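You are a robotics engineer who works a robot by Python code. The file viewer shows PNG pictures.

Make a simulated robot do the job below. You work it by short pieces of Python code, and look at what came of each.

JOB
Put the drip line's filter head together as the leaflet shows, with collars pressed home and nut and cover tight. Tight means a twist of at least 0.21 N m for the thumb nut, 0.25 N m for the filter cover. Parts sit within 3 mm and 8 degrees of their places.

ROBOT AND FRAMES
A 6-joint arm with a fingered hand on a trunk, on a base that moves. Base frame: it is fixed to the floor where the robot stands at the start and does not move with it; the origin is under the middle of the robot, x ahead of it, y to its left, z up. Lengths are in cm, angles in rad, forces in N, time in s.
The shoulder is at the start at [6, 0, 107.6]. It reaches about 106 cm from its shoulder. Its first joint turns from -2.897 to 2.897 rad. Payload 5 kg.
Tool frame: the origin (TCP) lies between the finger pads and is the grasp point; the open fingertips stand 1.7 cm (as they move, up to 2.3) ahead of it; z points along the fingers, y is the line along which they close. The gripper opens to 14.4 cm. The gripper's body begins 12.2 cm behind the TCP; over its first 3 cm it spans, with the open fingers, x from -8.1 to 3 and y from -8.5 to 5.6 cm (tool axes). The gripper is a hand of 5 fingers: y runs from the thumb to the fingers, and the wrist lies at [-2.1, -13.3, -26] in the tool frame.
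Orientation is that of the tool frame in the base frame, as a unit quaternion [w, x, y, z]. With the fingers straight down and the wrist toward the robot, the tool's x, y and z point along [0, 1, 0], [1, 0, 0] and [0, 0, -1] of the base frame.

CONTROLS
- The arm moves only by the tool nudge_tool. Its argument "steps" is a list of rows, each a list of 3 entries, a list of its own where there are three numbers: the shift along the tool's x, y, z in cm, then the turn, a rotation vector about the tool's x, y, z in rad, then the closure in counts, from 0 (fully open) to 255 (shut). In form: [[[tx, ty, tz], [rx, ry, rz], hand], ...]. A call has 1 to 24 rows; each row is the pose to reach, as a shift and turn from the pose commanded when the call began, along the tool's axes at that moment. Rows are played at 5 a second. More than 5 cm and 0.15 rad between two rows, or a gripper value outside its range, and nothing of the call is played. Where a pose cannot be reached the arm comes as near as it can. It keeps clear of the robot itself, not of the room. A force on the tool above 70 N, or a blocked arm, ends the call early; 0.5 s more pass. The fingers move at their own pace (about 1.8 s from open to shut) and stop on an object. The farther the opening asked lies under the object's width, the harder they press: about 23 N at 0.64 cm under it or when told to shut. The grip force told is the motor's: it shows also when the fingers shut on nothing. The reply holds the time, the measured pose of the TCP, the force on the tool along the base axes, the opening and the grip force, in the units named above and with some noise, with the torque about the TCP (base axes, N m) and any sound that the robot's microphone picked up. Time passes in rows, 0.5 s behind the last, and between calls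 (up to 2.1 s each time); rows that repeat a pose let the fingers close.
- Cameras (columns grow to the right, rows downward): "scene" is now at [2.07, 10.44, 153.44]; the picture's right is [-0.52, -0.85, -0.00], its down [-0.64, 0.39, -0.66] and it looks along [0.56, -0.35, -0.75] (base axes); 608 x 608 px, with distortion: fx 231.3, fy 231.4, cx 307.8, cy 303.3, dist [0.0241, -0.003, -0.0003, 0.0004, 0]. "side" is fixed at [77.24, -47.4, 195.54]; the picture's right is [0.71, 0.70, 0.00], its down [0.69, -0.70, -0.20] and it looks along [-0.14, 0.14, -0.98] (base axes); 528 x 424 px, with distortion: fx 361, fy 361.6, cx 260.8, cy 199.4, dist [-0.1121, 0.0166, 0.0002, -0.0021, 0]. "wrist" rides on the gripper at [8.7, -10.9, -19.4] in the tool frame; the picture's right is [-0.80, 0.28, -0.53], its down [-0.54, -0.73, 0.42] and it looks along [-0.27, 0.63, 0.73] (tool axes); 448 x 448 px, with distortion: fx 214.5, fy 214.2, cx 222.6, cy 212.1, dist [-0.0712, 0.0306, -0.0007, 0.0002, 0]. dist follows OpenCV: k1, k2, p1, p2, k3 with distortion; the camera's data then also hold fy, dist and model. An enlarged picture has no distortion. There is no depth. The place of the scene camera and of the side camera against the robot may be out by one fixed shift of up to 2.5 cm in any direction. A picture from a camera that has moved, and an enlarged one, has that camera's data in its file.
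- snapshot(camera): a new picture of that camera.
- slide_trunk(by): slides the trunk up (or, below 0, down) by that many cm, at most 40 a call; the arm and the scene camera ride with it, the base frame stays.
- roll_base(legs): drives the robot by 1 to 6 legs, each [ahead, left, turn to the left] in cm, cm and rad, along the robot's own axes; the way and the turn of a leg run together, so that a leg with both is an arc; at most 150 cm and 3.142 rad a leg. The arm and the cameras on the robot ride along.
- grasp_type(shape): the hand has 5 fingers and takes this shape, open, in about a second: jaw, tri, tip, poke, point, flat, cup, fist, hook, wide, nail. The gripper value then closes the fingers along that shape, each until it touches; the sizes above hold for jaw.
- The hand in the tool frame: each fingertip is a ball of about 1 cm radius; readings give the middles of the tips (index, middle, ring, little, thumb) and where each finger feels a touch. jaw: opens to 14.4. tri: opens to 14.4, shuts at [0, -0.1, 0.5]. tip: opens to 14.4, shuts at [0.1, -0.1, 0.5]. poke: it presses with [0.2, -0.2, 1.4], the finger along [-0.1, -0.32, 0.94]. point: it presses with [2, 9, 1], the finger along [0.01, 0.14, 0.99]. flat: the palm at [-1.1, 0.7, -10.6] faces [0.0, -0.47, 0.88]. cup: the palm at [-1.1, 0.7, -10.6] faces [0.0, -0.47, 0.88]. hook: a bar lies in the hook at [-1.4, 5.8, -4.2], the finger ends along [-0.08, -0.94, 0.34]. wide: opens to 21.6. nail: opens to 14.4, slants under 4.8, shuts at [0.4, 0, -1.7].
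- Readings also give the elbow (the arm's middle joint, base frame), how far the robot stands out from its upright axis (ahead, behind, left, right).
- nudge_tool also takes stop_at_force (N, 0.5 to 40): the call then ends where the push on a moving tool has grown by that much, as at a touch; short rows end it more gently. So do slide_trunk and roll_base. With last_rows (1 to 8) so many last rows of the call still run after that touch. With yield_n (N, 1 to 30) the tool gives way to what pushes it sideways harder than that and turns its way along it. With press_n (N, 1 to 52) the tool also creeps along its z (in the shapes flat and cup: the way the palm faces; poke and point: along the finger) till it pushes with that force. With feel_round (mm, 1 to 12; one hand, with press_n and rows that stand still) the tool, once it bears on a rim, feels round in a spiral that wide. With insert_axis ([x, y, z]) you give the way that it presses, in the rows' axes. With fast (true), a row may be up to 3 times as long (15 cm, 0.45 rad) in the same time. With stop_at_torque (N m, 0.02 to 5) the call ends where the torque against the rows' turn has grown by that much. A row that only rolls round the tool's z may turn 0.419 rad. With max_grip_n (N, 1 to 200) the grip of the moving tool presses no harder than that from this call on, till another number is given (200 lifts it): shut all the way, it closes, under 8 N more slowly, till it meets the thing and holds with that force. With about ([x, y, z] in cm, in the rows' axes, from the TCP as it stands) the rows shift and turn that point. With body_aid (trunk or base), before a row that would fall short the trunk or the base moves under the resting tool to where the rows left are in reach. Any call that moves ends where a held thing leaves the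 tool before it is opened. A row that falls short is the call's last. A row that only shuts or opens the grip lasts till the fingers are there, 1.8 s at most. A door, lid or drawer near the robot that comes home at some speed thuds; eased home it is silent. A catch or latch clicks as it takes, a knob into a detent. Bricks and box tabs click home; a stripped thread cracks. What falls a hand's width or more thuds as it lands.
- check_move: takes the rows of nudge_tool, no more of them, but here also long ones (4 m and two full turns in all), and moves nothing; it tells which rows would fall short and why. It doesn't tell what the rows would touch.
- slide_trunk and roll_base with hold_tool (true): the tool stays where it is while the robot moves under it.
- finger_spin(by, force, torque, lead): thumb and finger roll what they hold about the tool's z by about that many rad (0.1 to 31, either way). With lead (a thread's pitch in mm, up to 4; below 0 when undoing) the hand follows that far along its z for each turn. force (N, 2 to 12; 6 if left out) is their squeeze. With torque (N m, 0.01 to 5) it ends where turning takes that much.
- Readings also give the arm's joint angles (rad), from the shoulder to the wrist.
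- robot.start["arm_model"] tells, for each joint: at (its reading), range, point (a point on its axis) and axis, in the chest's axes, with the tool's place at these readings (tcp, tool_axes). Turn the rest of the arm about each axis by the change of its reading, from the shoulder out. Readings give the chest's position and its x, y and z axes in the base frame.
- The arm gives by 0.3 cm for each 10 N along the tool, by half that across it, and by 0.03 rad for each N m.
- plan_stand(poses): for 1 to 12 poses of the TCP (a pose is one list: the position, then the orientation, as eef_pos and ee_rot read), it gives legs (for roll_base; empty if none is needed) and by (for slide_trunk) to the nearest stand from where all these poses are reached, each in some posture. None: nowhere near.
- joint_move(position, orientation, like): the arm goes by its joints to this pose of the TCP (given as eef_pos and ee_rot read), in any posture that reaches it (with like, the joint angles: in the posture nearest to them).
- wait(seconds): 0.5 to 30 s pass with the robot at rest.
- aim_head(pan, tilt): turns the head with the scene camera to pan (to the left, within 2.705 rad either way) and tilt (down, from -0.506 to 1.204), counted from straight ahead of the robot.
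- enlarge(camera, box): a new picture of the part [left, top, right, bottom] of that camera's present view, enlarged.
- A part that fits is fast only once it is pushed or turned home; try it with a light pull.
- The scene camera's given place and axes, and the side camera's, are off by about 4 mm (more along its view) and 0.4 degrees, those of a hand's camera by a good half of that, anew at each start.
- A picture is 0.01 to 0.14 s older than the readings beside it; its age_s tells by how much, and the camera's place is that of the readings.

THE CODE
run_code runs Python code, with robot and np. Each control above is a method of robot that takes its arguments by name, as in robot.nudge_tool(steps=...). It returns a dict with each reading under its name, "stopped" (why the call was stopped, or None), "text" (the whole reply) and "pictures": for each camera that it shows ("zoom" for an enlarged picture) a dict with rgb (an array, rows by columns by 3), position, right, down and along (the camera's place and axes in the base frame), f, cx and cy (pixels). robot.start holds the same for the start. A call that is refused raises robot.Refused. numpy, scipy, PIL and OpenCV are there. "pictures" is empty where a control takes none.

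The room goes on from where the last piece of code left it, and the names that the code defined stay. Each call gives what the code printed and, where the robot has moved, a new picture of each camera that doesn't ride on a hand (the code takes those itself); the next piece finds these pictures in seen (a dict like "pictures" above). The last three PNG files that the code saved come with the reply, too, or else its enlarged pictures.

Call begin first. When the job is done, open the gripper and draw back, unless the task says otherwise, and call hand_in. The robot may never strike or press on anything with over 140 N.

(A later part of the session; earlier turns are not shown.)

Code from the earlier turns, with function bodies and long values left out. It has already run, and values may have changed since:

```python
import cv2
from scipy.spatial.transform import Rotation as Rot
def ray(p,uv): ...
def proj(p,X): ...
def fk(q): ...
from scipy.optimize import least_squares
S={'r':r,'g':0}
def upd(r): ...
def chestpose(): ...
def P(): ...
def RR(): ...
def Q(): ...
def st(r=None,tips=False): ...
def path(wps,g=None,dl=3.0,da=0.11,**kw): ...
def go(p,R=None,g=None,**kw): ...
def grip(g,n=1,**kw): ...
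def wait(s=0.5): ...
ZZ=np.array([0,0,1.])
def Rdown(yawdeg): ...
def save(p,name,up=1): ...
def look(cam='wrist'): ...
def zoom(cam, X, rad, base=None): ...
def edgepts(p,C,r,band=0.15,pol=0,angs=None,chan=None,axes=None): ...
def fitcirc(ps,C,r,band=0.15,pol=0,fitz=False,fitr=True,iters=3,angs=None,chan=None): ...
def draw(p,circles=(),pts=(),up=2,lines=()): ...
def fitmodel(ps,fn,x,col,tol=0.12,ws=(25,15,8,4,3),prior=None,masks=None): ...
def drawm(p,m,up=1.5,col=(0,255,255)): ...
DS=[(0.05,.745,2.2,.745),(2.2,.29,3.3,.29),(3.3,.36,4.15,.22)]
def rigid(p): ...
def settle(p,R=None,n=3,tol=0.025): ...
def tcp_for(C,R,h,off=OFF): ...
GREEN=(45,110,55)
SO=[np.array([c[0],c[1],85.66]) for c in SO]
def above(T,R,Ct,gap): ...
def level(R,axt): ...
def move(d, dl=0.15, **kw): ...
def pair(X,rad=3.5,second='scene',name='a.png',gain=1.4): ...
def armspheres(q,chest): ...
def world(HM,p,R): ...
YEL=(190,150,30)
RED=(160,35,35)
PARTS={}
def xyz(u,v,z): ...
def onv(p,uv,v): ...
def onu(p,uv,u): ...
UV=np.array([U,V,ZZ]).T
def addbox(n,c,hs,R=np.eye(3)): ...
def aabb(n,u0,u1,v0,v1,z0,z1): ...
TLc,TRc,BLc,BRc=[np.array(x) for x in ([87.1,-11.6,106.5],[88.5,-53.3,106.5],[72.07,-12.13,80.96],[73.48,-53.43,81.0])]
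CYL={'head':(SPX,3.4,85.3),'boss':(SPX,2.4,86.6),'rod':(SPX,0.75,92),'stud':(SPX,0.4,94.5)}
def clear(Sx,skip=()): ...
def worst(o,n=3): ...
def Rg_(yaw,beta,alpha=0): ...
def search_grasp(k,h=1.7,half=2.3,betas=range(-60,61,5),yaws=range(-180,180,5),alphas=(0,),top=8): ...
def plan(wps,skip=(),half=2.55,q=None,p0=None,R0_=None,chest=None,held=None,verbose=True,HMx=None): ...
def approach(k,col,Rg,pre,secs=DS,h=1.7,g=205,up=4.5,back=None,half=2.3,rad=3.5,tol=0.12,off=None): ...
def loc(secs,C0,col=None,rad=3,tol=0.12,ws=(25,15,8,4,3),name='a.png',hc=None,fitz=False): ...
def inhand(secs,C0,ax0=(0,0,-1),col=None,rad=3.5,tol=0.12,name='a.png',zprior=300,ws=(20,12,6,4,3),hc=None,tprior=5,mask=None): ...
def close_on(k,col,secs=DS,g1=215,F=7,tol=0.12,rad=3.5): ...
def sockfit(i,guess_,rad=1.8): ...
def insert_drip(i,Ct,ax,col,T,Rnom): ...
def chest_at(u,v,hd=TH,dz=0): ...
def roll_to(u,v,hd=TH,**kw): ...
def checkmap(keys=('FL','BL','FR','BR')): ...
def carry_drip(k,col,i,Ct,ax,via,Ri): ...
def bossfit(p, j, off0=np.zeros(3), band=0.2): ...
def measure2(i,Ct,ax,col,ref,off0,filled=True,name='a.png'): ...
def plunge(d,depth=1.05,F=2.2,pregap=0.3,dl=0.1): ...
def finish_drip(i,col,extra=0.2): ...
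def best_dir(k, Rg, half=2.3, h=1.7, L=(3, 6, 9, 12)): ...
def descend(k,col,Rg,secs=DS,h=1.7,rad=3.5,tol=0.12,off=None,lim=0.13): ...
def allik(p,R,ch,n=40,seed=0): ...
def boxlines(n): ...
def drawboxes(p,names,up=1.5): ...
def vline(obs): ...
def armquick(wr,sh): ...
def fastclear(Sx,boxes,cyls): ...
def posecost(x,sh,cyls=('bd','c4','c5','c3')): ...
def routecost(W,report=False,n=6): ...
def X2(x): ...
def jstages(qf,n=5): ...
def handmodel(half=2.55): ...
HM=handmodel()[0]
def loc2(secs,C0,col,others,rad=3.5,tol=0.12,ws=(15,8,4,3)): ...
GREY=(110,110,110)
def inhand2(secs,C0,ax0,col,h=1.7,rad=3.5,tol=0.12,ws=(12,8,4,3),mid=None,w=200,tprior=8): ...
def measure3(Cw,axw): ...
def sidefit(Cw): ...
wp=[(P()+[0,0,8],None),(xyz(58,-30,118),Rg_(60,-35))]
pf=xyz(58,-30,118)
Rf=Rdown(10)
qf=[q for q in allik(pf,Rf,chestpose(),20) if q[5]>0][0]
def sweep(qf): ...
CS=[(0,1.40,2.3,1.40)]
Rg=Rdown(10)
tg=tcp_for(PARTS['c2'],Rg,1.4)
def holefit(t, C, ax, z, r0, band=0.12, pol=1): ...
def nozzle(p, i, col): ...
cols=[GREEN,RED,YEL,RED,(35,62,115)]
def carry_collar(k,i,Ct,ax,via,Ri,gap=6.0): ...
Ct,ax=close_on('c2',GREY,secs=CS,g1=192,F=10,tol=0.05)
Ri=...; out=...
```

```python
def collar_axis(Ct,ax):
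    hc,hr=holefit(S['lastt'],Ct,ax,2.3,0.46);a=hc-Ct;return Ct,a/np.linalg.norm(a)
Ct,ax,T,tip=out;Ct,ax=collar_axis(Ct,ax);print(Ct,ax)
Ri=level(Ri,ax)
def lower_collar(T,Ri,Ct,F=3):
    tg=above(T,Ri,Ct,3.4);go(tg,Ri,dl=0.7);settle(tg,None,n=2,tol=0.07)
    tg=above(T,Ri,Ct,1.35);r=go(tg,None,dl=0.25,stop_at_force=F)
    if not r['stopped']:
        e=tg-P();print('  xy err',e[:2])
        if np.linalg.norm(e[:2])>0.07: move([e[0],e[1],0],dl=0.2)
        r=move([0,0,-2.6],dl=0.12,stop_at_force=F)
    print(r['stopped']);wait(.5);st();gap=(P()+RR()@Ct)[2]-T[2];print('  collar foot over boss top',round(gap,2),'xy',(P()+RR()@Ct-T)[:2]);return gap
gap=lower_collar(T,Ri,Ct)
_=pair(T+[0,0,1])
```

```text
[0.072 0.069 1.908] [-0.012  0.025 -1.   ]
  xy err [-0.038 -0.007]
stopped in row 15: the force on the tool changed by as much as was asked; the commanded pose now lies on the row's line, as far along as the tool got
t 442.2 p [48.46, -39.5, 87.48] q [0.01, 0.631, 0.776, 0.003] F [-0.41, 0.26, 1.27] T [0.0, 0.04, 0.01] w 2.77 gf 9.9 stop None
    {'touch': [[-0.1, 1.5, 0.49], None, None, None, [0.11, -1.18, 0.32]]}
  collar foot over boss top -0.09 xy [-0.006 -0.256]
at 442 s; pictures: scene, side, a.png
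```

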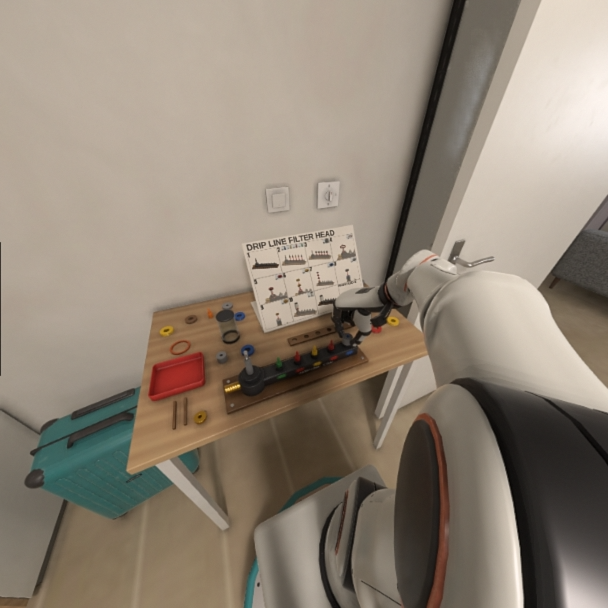

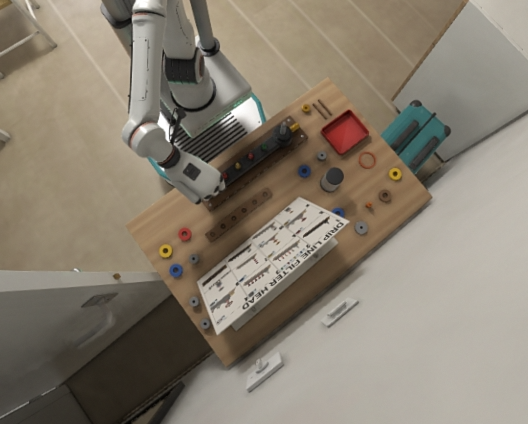

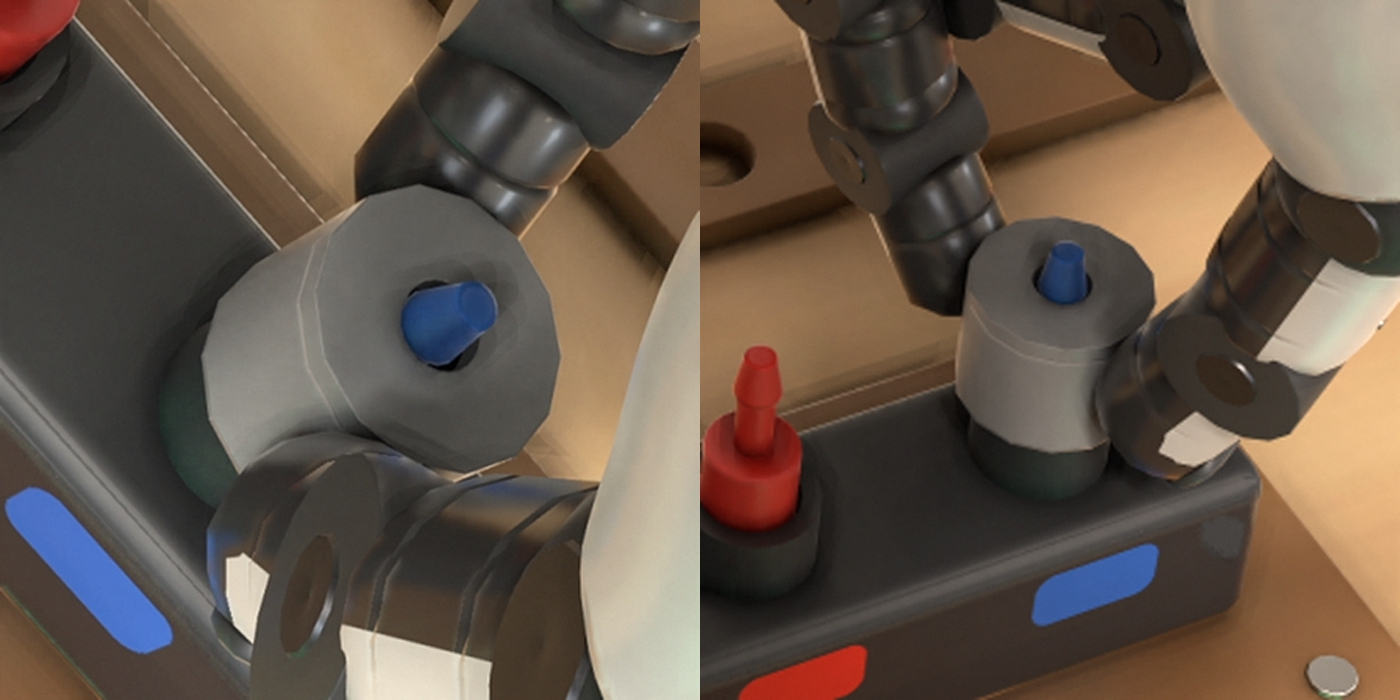

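```python
def servo_down(tgt,zend,F=3,step=0.3,gain=0.8,dl=0.1,verbose=True):
    # go down to TCP height zend, holding xy at tgt by the readings
    for it in range(40):
        e=np.array(tgt)[:2]-P()[:2];dz=max(zend-P()[2],-step)
        if dz>-0.04: return None
        exy=e*gain if np.linalg.norm(e)>0.04 else np.zeros(2)
        r=move([exy[0],exy[1],dz],dl=dl,stop_at_force=F)
        if verbose: print('   z %.2f'%P()[2],'xy',(P()-tgt)[:2].round(2),'F',r['ft_force'],'STOP' if r['stopped'] else '')
        if r['stopped']: return r['stopped']
def center(tgt,tol=0.06,n=4):
    for i in range(n):
        e=np.array(tgt)[:2]-P()[:2]
        if np.linalg.norm(e)<tol: break
        move([e[0],e[1],0],dl=0.3)
    return (P()-tgt)[:2]
tgt=above(T,RR(),Ct,0)
move([0,0,0.2],dl=0.2);print(center(tgt))
servo_down(tgt,tgt[2]-1.3,F=3.5);wait(.5);st();print('foot',P()[2]-tgt[2])
_=pair(T+[0,0,1])
```

```text
[ 0.024 -0.016]
   z 87.52 xy [ 0.07 -0.06] F [0.3, -0.6, 2.7] 
   z 87.48 xy [ 0.06 -0.05] F [-0.1, -1.5, 2.4] STOP
t 445.8 p [48.53, -39.29, 87.48] q [0.011, 0.631, 0.776, 0.003] F [-0.17, -0.46, 1.49] T [-0.01, 0.0, 0.01] w 2.78 gf 10.0 stop None
    {'touch': [[-0.12, 1.54, 0.46], None, None, None, [0.1, -1.21, 0.42]]}
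foot -0.08722842491373228
at 446 s; pictures: scene, side, a.png
```

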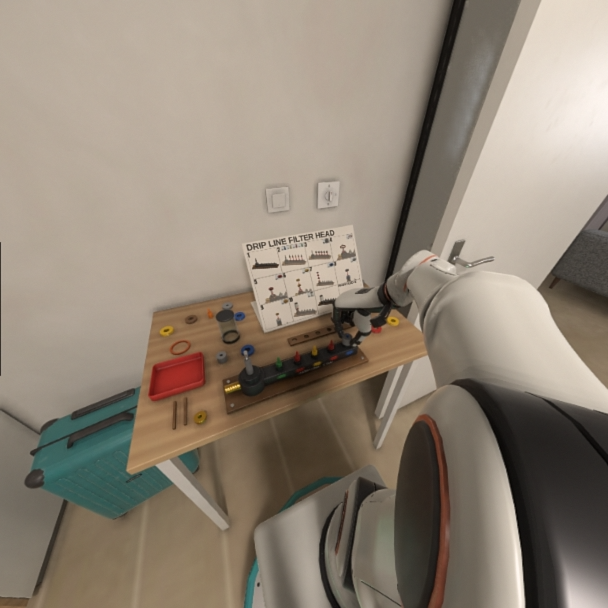

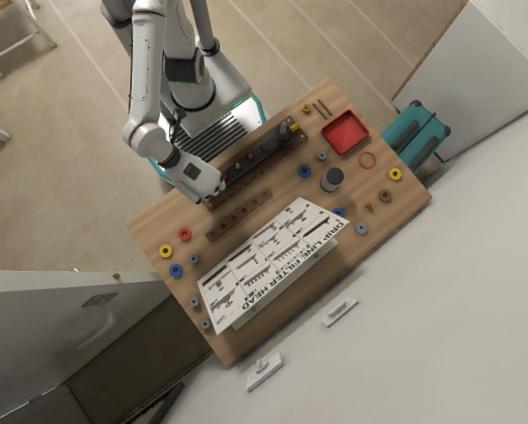

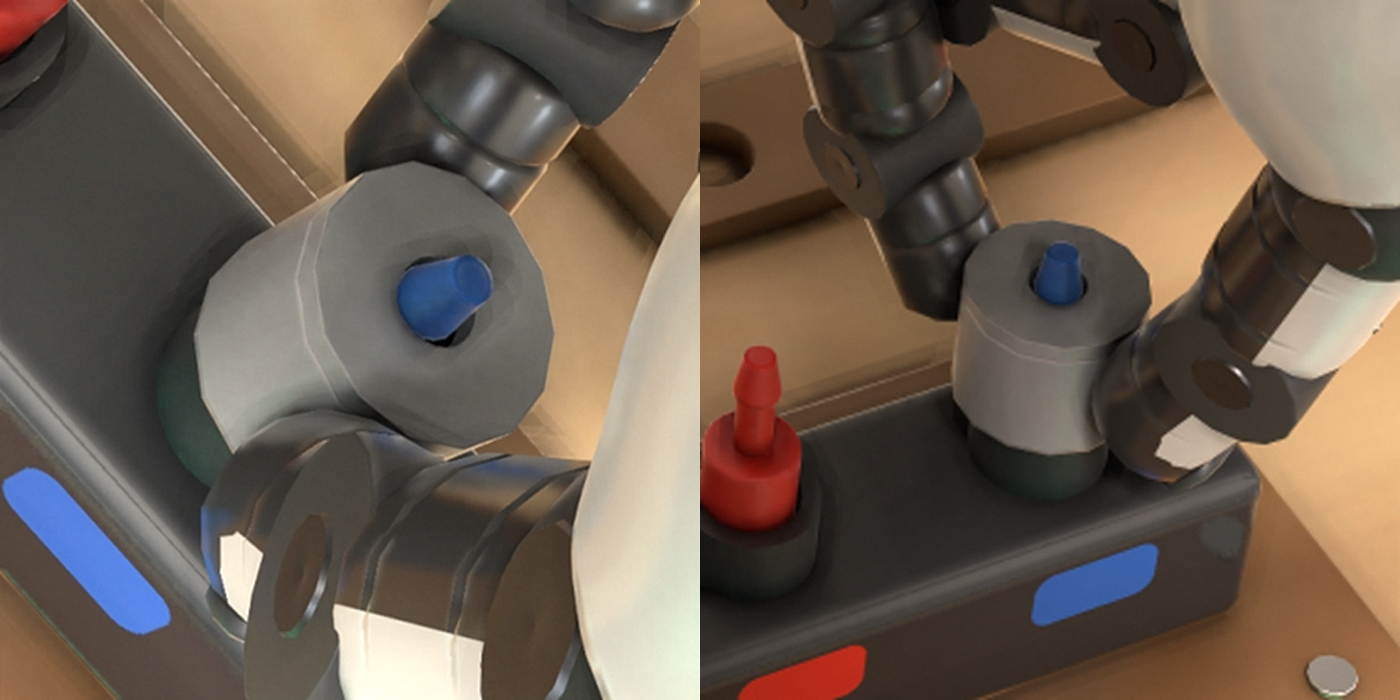

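```python
def viewangs(p,C,halfw=75):
    d=p['position']-C;a=np.degrees(np.arctan2(d[1],d[0]));return np.arange(a-halfw,a+halfw,3)
def collar_on(i,zfoot,name='a.png',cams=('wrist','scene')):
    ims=[];out=[]
    for cam in cams:
        p=zoom(cam,SO[i]+[0,0,0.6],3.0)
        if cam=='wrist': p=rigid(p)
        B,_,e=fitcirc([p],SO[i]-[0,0,1.2],1.09,band=0.3,pol=0,fitr=False,iters=5,angs=viewangs(p,SO[i],70))
        Cb,_,e2=fitcirc([p],np.r_[B[:2],zfoot],1.39,band=0.25,pol=-1,fitr=False,iters=5,angs=viewangs(p,SO[i],75))
        Ctop,_,e3=fitcirc([p],np.r_[B[:2],zfoot+2.3],1.39,band=0.25,pol=0,fitr=False,iters=5)
        print(cam,'boss off',(B-SO[i])[:2],round(e,3),'foot-boss',(Cb-B)[:2],round(e2,3),'top-boss',(Ctop-B)[:2],round(e3,3));out.append((Cb-B)[:2])
        g=np.clip(p['rgb']*1.6,0,255).astype(np.uint8);ims.append(cv2.resize(draw(dict(p,rgb=g),[(B,1.09),(Cb,1.39),(Ctop,1.39)],up=2),(850,850)))
    save(np.hstack(ims),name);return out
collar_on(4,85.62)
```

```text
wrist boss off [0.051 0.013] 0.011 foot-boss [ 0.171 -0.038] 0.007 top-boss [ 0.214 -0.097] 0.023
scene boss off [ 0.062 -0.018] 0.008 foot-boss [ 0.164 -0.084] 0.015 top-boss [ 0.155 -0.115] 0.025
at 446 s; pictures: a.png
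```

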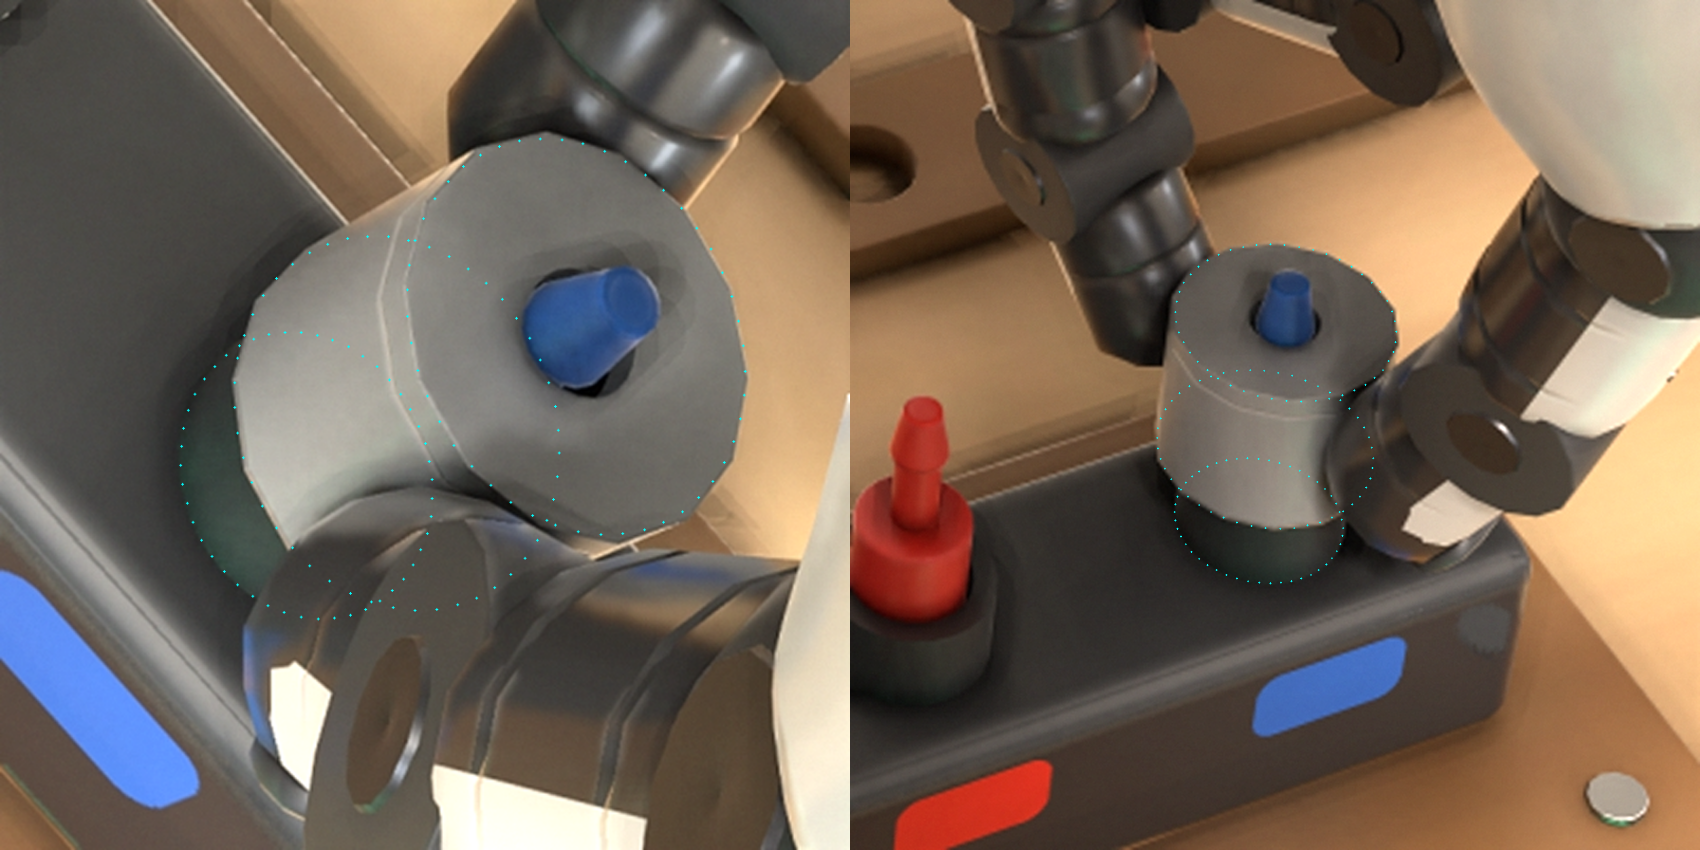

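```python
tgt=P()+[-0.15,0.05,0.08]
move([0,0,0.2],dl=0.2);print(center(tgt,tol=0.05))
servo_down(tgt,tgt[2]-1.3,F=3.5);wait(.5);st();print('foot',P()[2]-tgt[2])
collar_on(4,85.66+P()[2]-tgt[2])
```

```text
[0.03 0.09]
   z 87.32 xy [-0.12  0.05] F [-0.3, -0.9, 0.1] 
   z 87.24 xy [0.11 0.17] F [-1.3, 0.0, -0.7] 
   z 86.72 xy [ 0.03 -0.09] F [-1.4, 0.6, 2.3] 
   z 86.77 xy [-0.02 -0.09] F [-1.8, 1.4, 3.7] STOP
t 453.9 p [48.37, -39.33, 86.77] q [0.011, 0.631, 0.776, 0.002] F [-1.09, 1.18, 2.62] T [0.0, 0.03, 0.04] w 2.68 gf 9.8 stop None
    {'touch': [[-0.03, 1.45, 0.49], None, None, None, [0.17, -1.24, 0.38]]}
foot -0.7900000000000063
wrist boss off [0.012 0.126] 0.016 foot-boss [-0.009 -0.134] 0.009 top-boss [ 0.031 -0.171] 0.037
scene boss off [ 0.075 -0.023] 0.037 foot-boss [-0.048  0.028] 0.012 top-boss [-0.051 -0.008] 0.035
at 454 s; pictures: scene, side, a.png
```

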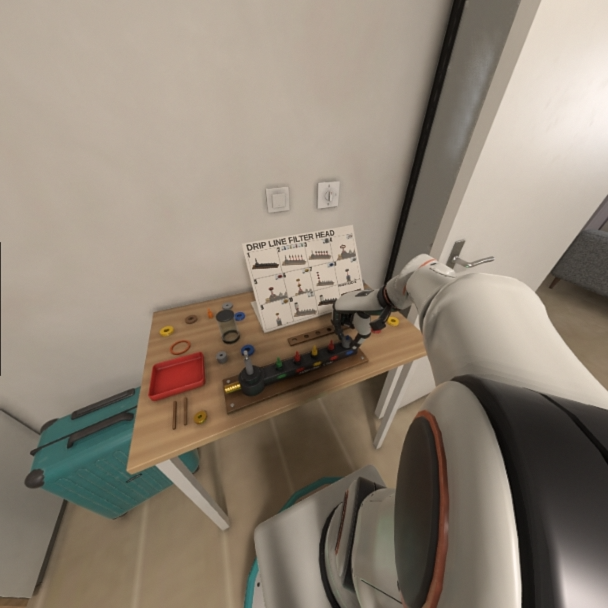

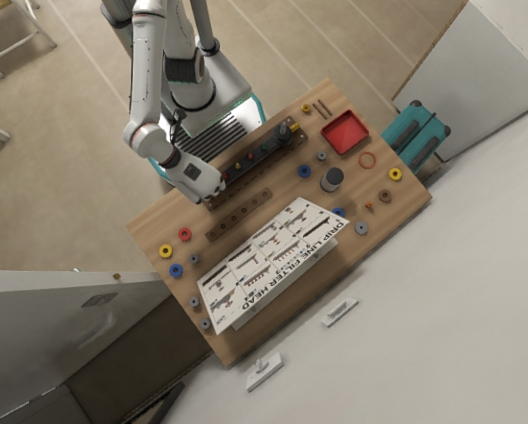

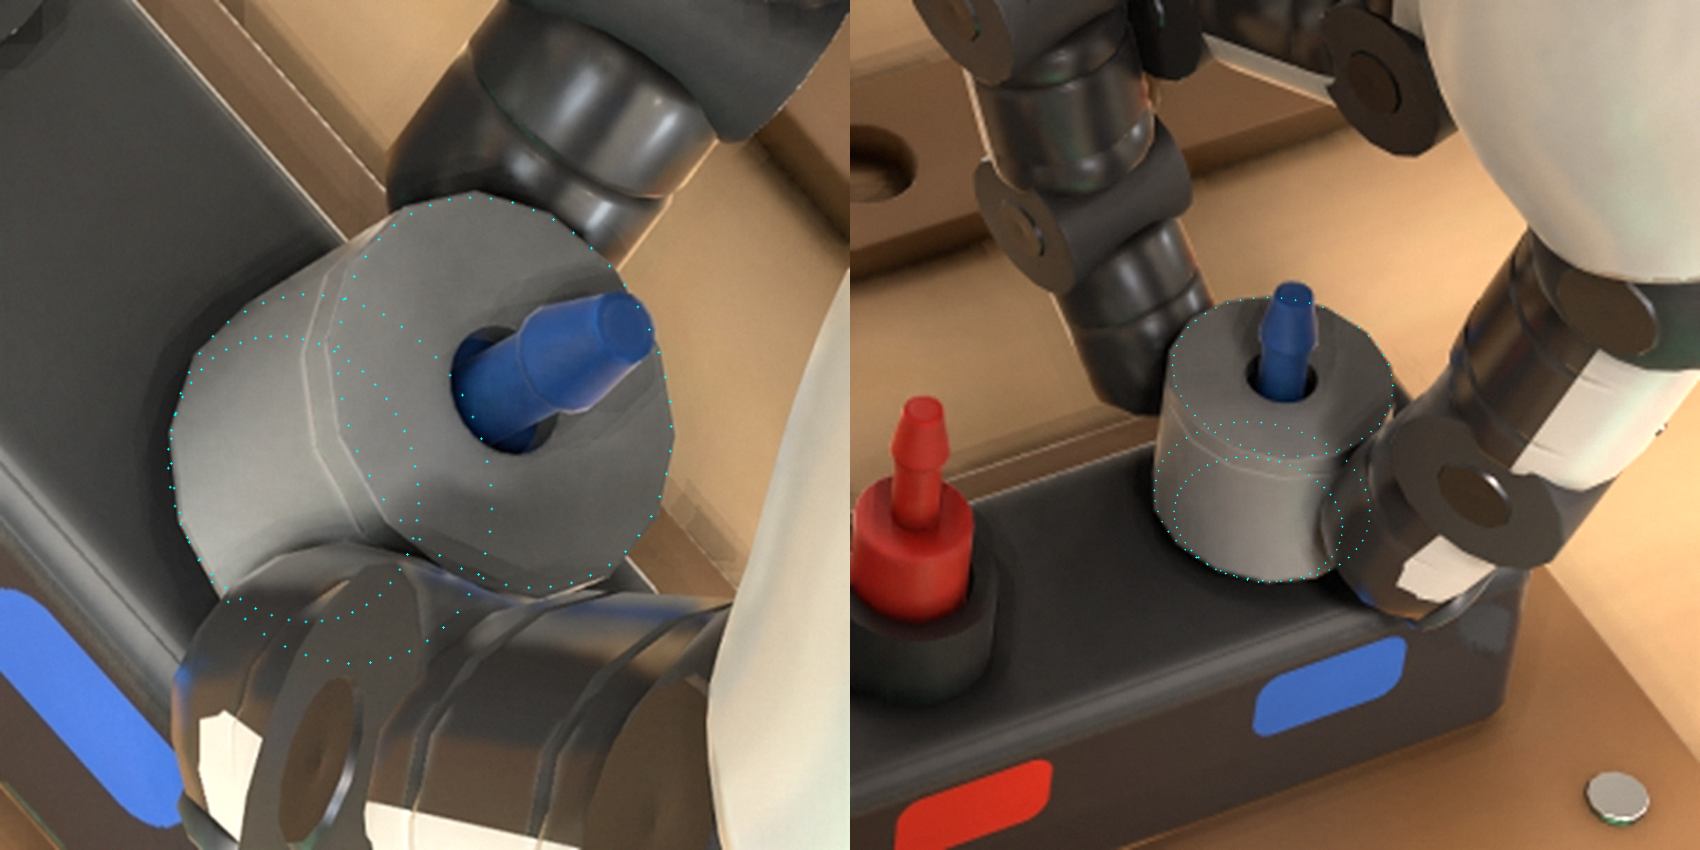

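```python
grip(255,3,max_grip_n=22);st(tips=True)
def snd(r): return {k:v for k,v in r.items() if 'sound' in k or 'heard' in k or 'micro' in k}
z0=P()[2]
for i in range(8):
    r=move([0,0,-0.12],dl=0.06,stop_at_force=15);r2=wait(.5)
    print('dz %.2f'%(P()[2]-z0),'F',r2['mean force'],'gf',r2['grasp_force'],'touch',r2.get('touch'),snd(r),snd(r2),r['stopped'])
    if r2['mean force'][2]>16: break
print(r['text'])
_=pair(T+[0,0,0.6],rad=3)
```

```text
t 454.6 p [48.33, -39.36, 86.77] q [0.012, 0.631, 0.776, 0.003] F [-1.16, 1.66, 2.55] T [0.02, 0.0, -0.01] w 2.61 gf 22.6 stop None
    {'touch': [[0.04, 1.52, 0.46], None, None, None, [0.17, -1.14, 0.38]], "joints allow a turn about the tool's z of": [0.349, -1.222]}
    tips [[0.05, 2.11, 0.51], [-1.21, -0.38, -8.28], [-3.64, -0.63, -9.28], [-5.31, -0.8, -10.03], [0.06, -1.97, 0.46]] J [0.754, -0.264, 0.0, 2.231, 0.422, 1.121, -1.763]
dz -0.01 F [-2.24, 2.07, 3.57] gf 21.8 touch [[0.04, 1.46, 0.49], None, None, None, [0.25, -1.16, 0.39]] {} {} None
dz -0.02 F [-1.89, 0.9, 5.3] gf 21.9 touch [[0.08, 1.52, 0.49], None, None, None, [0.26, -1.19, 0.38]] {} {} None
dz -0.07 F [-1.02, 2.85, 7.81] gf 21.6 touch [[0.18, 1.5, 0.55], None, None, None, [0.23, -1.2, 0.41]] {} {} None
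dz -0.09 F [-0.54, 2.84, 9.93] gf 22.2 touch [[0.18, 1.49, 0.5], None, None, None, [0.18, -1.16, 0.43]] {} {} None
dz -0.11 F [-3.57, 2.92, 11.96] gf 22.3 touch [[0.08, 1.5, 0.5], None, None, None, [0.1, -1.33, 0.36]] {} {} None
dz -0.15 F [-3.69, 3.87, 16.53] gf 22.0 touch [[0.01, 1.43, 0.54], None, None, None, [0.23, -1.3, 0.48]] {} {} None
time: 461.1
eef_pos: [48.32, -39.3, 86.63]
ee_rot: [0.014, 0.631, 0.776, 0.005]
ft_force: [-3.6, 3.3, 16.1]
ft_torque: [0.01, 0.06, 0.06]
gripper_width: 2.57
grasp_force: 22.3
shape: tip
fingertips: [[0.0, 2.06, 0.48], [-1.23, -0.29, -8.32], [-3.64, -0.63, -9.28], [-5.31, -0.8, -10.03], [0.12, -2.11, 0.41]]
touch: [[0.11, 1.44, 0.5], -, -, -, [0.23, -1.27, 0.42]]
joint angles: [0.756, -0.26, 0.0, 2.234, 0.433, 1.114, -1.772]
elbow: [10.03, -13.46, 124.74]
joints allow a turn about the tool's z of: [0.349, -1.222]
trunk travel left (down, up): [-30.5, 28.5]
robot x, y, heading: [7.38, -16.75, -0.127]
stands out: [49.7, 31.9, 31.9, 31.9]
chest position: [7.56, -17.06, 89.64]
chest axes: [[0.9917, -0.1288, 0.0007], [0.1288, 0.9917, -0.0004], [-0.0006, 0.0005, 1.0]]
head pan, tilt: [-0.398, 0.649]
at 462 s; pictures: scene, side, a.png
```

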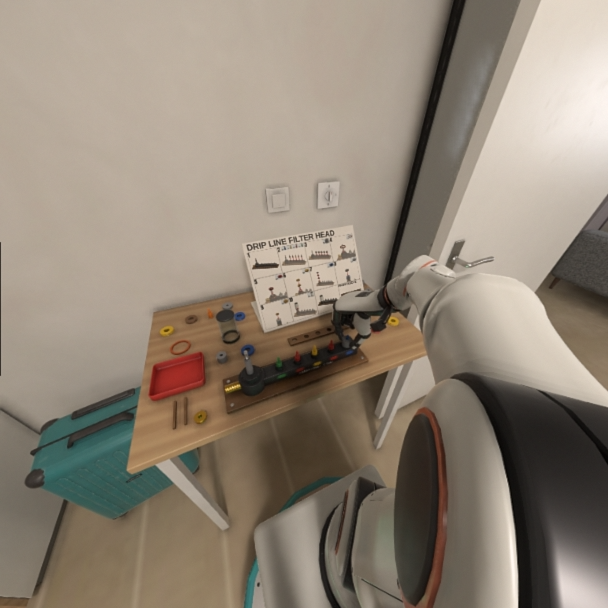

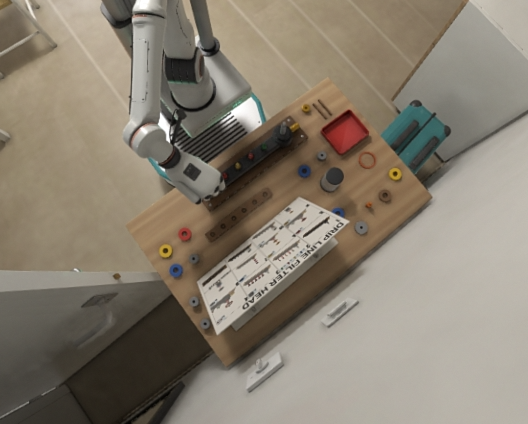

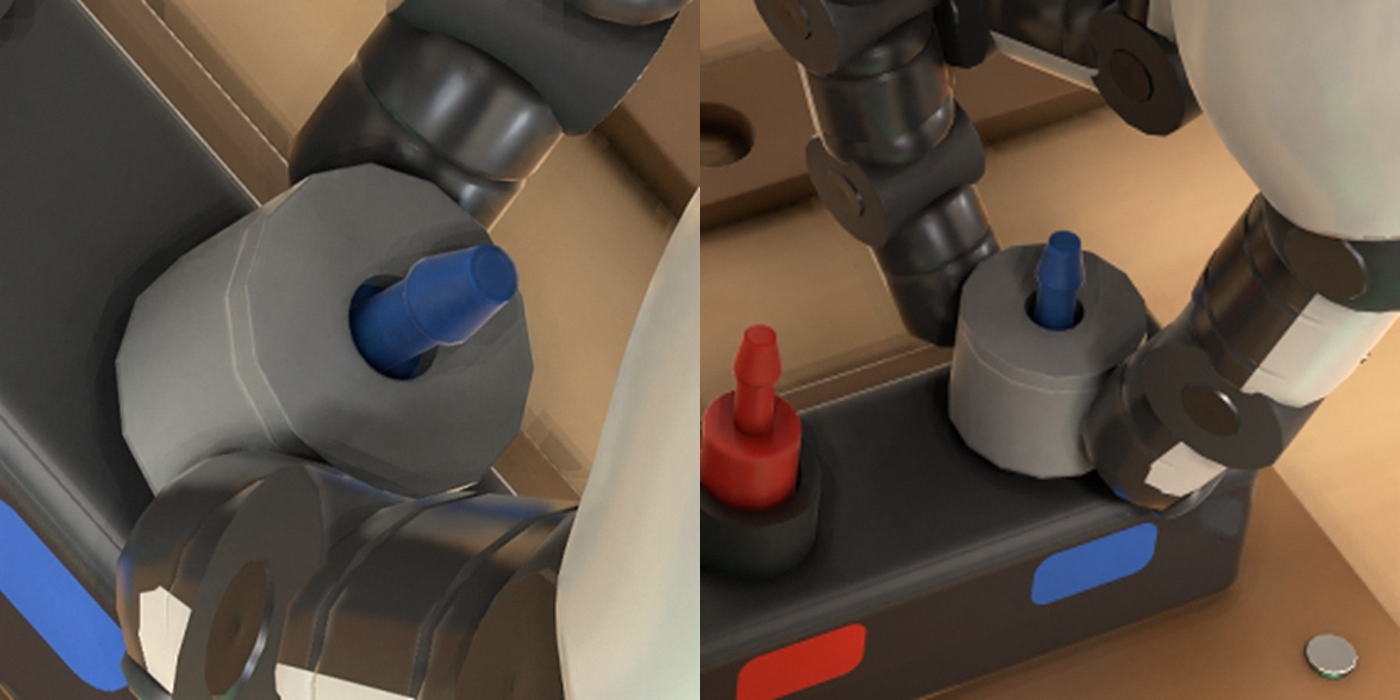

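```python
def relieve(F,k=0.012): return np.array([F[0]*k,F[1]*k,0])
F=np.array(S['r']['mean force'])
for i in range(8):
    r=move(relieve(F)+[0,0,-0.12],dl=0.06,stop_at_force=15);r2=wait(.5);Fp=F;F=np.array(r2['mean force'])
    print('dz %.2f'%(P()[2]-z0),'F',F,'gf',r2['grasp_force'],'touch',r2.get('touch'),snd(r),snd(r2),r['stopped'],[l for l in (r['text']+r2['text']).split('\n') if 'click' in l or 'sound' in l])
    if F[2]>28 or F[2]<Fp[2]-3: break
_=pair(T+[0,0,0.6],rad=3)
```

```text
dz -0.14 F [-2.64  2.6  17.68] gf 21.7 touch [[-0.03, 1.42, 0.54], None, None, None, [0.29, -1.29, 0.39]] {} {} None []
dz -0.14 F [-0.93  3.91 18.22] gf 21.7 touch [[0.06, 1.53, 0.54], None, None, None, [0.17, -1.31, 0.42]] {} {} None []
dz -0.16 F [-2.83  2.12 19.91] gf 22.3 touch [[0.07, 1.45, 0.54], None, None, None, [0.13, -1.37, 0.38]] {} {} None []
dz -0.24 F [-1.89  3.11 23.52] gf 22.0 touch [[-0.09, 1.53, 0.46], None, None, None, [0.04, -1.11, 0.42]] {} {} None []
dz -0.29 F [-0.67  0.82 25.35] gf 22.0 touch [[0.02, 1.52, 0.51], None, None, None, [0.07, -1.16, 0.46]] {} {} None []
dz -0.26 F [-0.59  0.76 25.21] gf 22.4 touch [[0.02, 1.49, 0.46], None, None, None, [0.11, -1.24, 0.4]] {} {} None []
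dz -0.39 F [-0.48  1.01 25.95] gf 21.9 touch [[0.02, 1.54, 0.49], None, None, None, [0.1, -1.23, 0.29]] {} {} None []
dz -0.49 F [ 0.92 -0.27 25.96] gf 22.0 touch [[0.06, 1.46, 0.5], None, None, None, [0.0, -1.17, 0.41]] {} {} None []
at 473 s; pictures: scene, side, a.png
```

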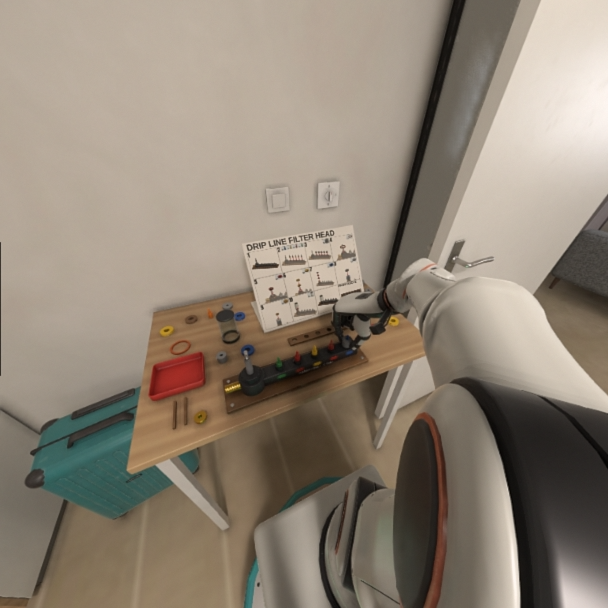

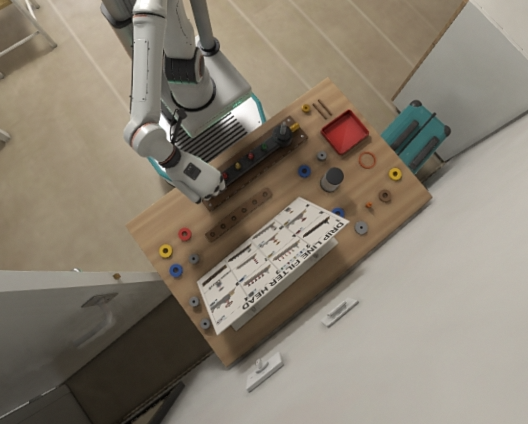

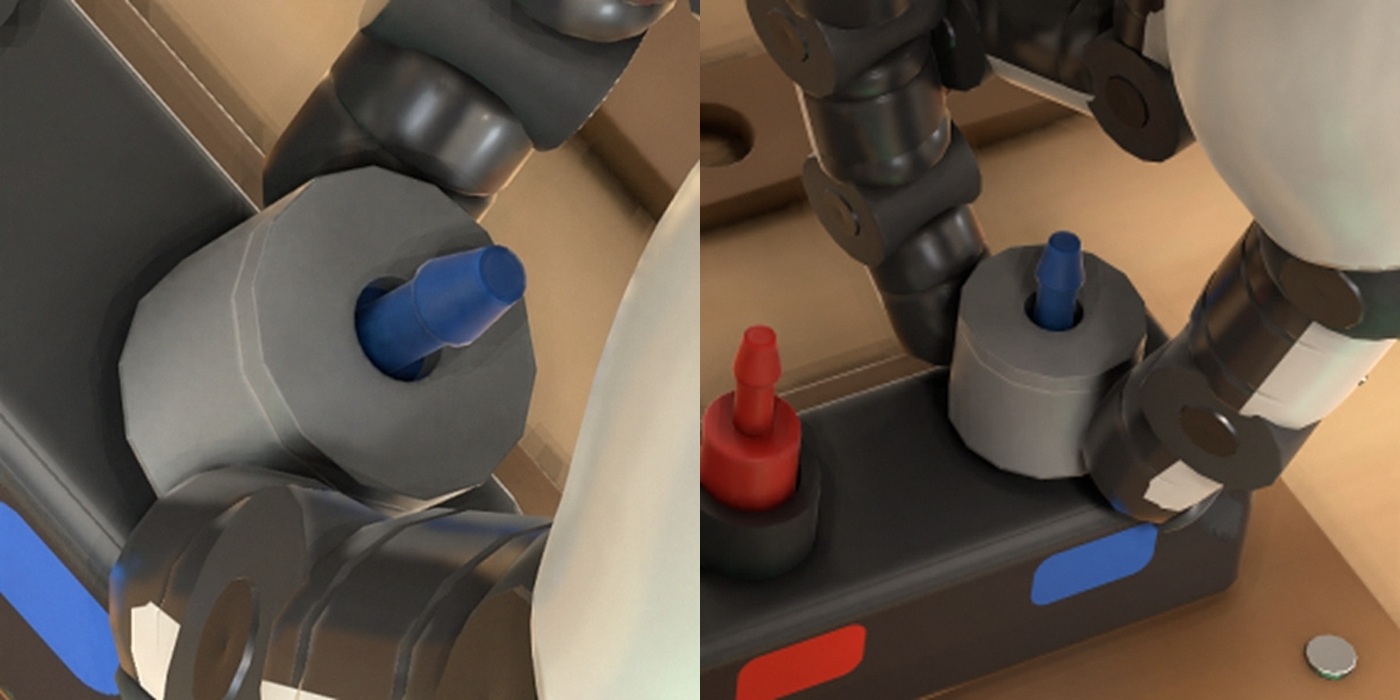

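```python
def collar_h(i,ref,cam='scene',z0=87.1):
    p=zoom(cam,(SO[i]+SO[ref])/2+[0,0,0.6],4.5)
    if cam=='wrist': p=rigid(p)
    off,e=bossfit(p,ref,band=0.15)
    C,r,e2=fitcirc([p],np.r_[(SO[i]+off)[:2],z0],1.39,band=0.2,pol=0,fitr=False,iters=4)
    o,d=p['position'],C-p['position'];a=(SO[i]+off)[:2];t=((a-o[:2])@d[:2])/(d[:2]@d[:2]);X=o+d*t
    print(cam,'collar top z %.2f'%X[2],'lateral %.2f'%np.linalg.norm(X[:2]-a),round(e,3),round(e2,3))
    S['im']=draw(dict(p,rgb=np.clip(p['rgb']*1.5,0,255).astype(np.uint8)),[(SO[ref]+off,1.09),(X,1.39),(X-[0,0,2.3],1.39),(np.r_[X[:2],84.46],1.39)],up=1.5);return X[2]
collar_h(4,3);im0=S['im']
r=move([0,0,0.75],dl=0.1);r=wait(.5);print(P(),r['mean force'])
for i in range(5):
    r=move([0,0,0.1],dl=0.05);r=wait(.5);print(P(),r['mean force'])
    if r['mean force'][2]<-4: break
collar_h(4,3);save(np.hstack([im0,S['im']]),'a.png')
```

```text
scene collar top z 87.15 lateral 0.01 0.009 0.032
[ 48.36 -39.2   86.36] [1.82, -0.04, 11.21]
[ 48.36 -39.2   86.35] [1.83, -0.43, 11.33]
[ 48.36 -39.2   86.37] [2.35, -0.52, 9.28]
[ 48.35 -39.19  86.39] [2.39, -0.37, 7.21]
[ 48.35 -39.19  86.4 ] [2.36, -0.61, 5.44]
[ 48.25 -39.2   86.35] [3.01, -0.98, 3.03]
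scene collar top z 87.13 lateral 0.01 0.018 0.026
at 480 s; pictures: scene, side, a.png
```

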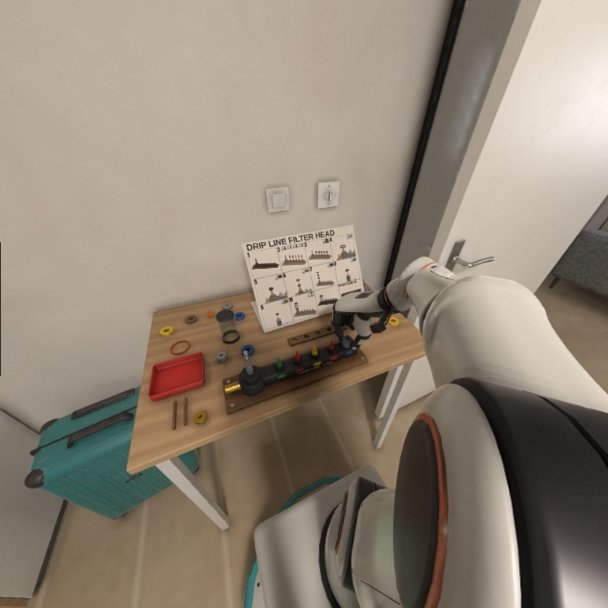

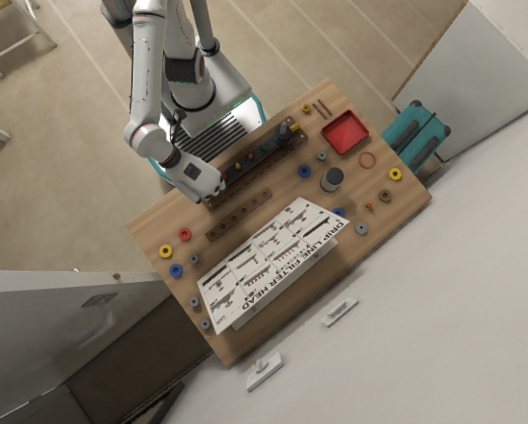

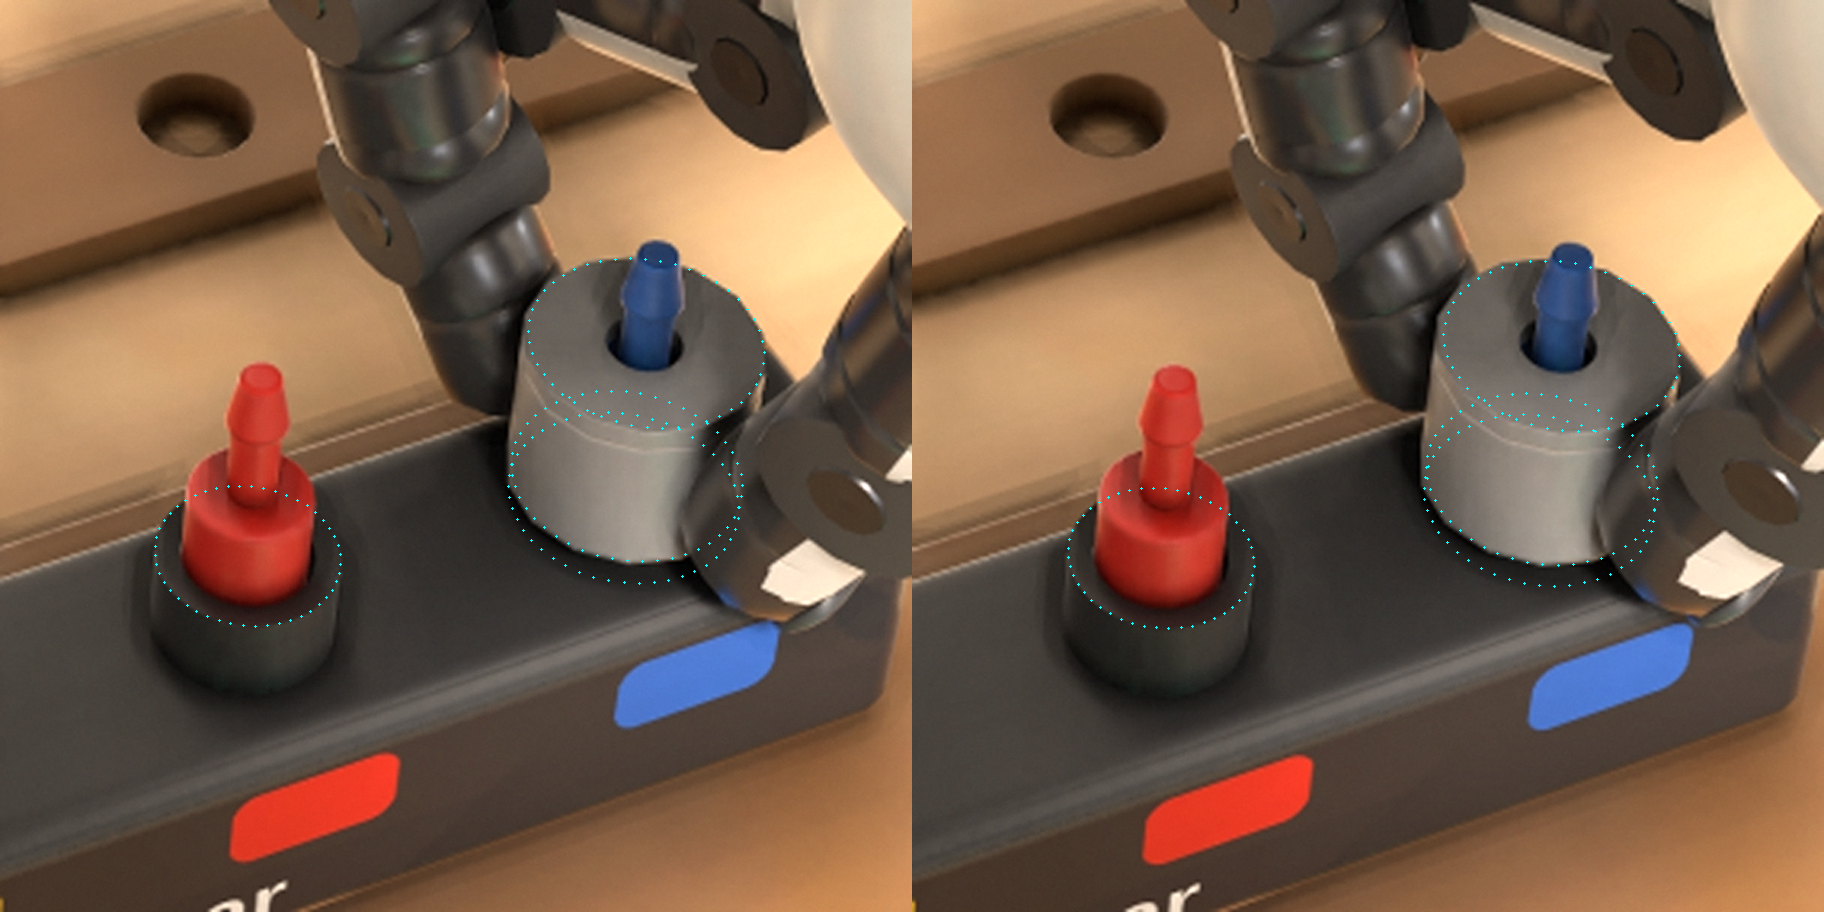

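```python
F=np.array(r['mean force'])
for i in range(8):
    r=move(relieve(F)+[0,0,0.1],dl=0.05);r=wait(.5);F=np.array(r['mean force']);print(P(),F)
    if F[2]<-5 or P()[2]>86.7: break
collar_h(4,3);save(S['im'],'a.png')
```

```text
[ 48.24 -39.2   86.37] [ 3.02 -0.7   0.84]
[ 48.28 -39.21  86.39] [ 0.3  -0.1  -1.16]
[ 48.27 -39.2   86.4 ] [ 1.57 -1.16 -1.91]
[ 48.36 -39.22  86.52] [ 0.08 -0.19 -3.94]
[ 48.38 -39.22  86.55] [-0.57 -0.13 -7.37]
scene collar top z 87.16 lateral 0.02 0.013 0.036
at 486 s; pictures: scene, side, a.png
```

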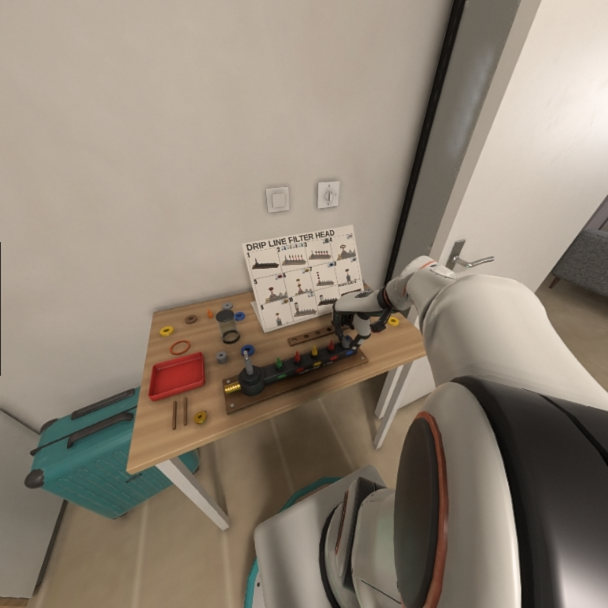

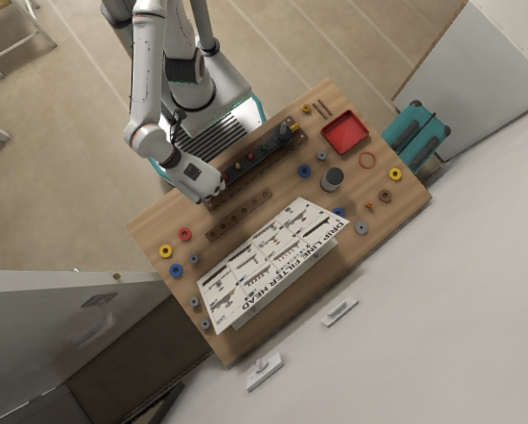

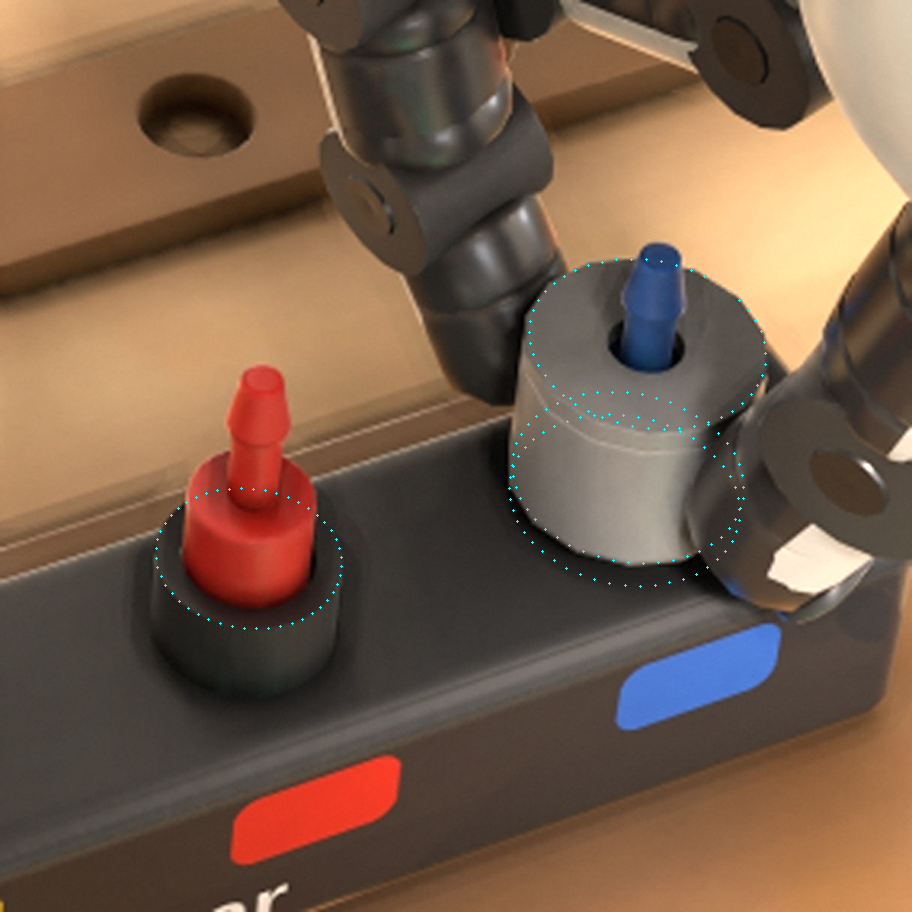

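```python
move([0,0,-0.35],dl=0.1);grip(182,2,max_grip_n=10);move([0,0,6],dl=1.0)
CYL['k4']=(SO[4],1.42,87.15)
wp=[(P()+[0,0,5],None),(xyz(68,-30,98),Rdown(5))]
if plan(wp,half=3.0): path(wp);wait(.5)
def leafpt(a,b): return UV@((1-b)*((1-a)*TLc+a*TRc)+b*((1-a)*BLc+a*BRc))
def leafrect(p,a0,a1,b0,b1,s=120):
    W=int(41.7*(a1-a0)*s);H=int(29.6*(b1-b0)*s);A,B=np.meshgrid(np.linspace(a0,a1,W),np.linspace(b0,b1,H))
    X=(((1-B)*(1-A))[...,None]*TLc+((1-B)*A)[...,None]*TRc+(B*(1-A))[...,None]*BLc+(B*A)[...,None]*BRc)@UV.T
    uv=proj(p,X.reshape(-1,3)).reshape(H,W,2).astype(np.float32);return cv2.remap(p['rgb'],uv[...,0],uv[...,1],cv2.INTER_CUBIC)
b=look();save(b,'b.png',2)
p=zoom('wrist',leafpt(0.2,0.62),4,b);save(leafrect(p,0.08,0.28,0.5,0.72),'a.png')
```

```text
0 ok  err 0.0 step 0.04 J6 1.30 marg 0.47 hand [('d4n', 4.3), ('k4', 5.4), ('d3n', 5.6)] arm [('table', 21.4), ('plateB', 24.6)] [ 0.76 -0.32  2.02  0.25  1.38 -1.66]
1 ok  err 0.0 step 0.07 J6 1.14 marg 0.58 hand [('d4n', 7.2), ('leaflet', 8.5), ('k4', 8.7)] arm [('table', 21.4), ('plateB', 24.6)] [ 0.46 -0.03  1.72  0.16  1.14 -1.16]
at 493 s; pictures: scene, side, b.png, a.png
```

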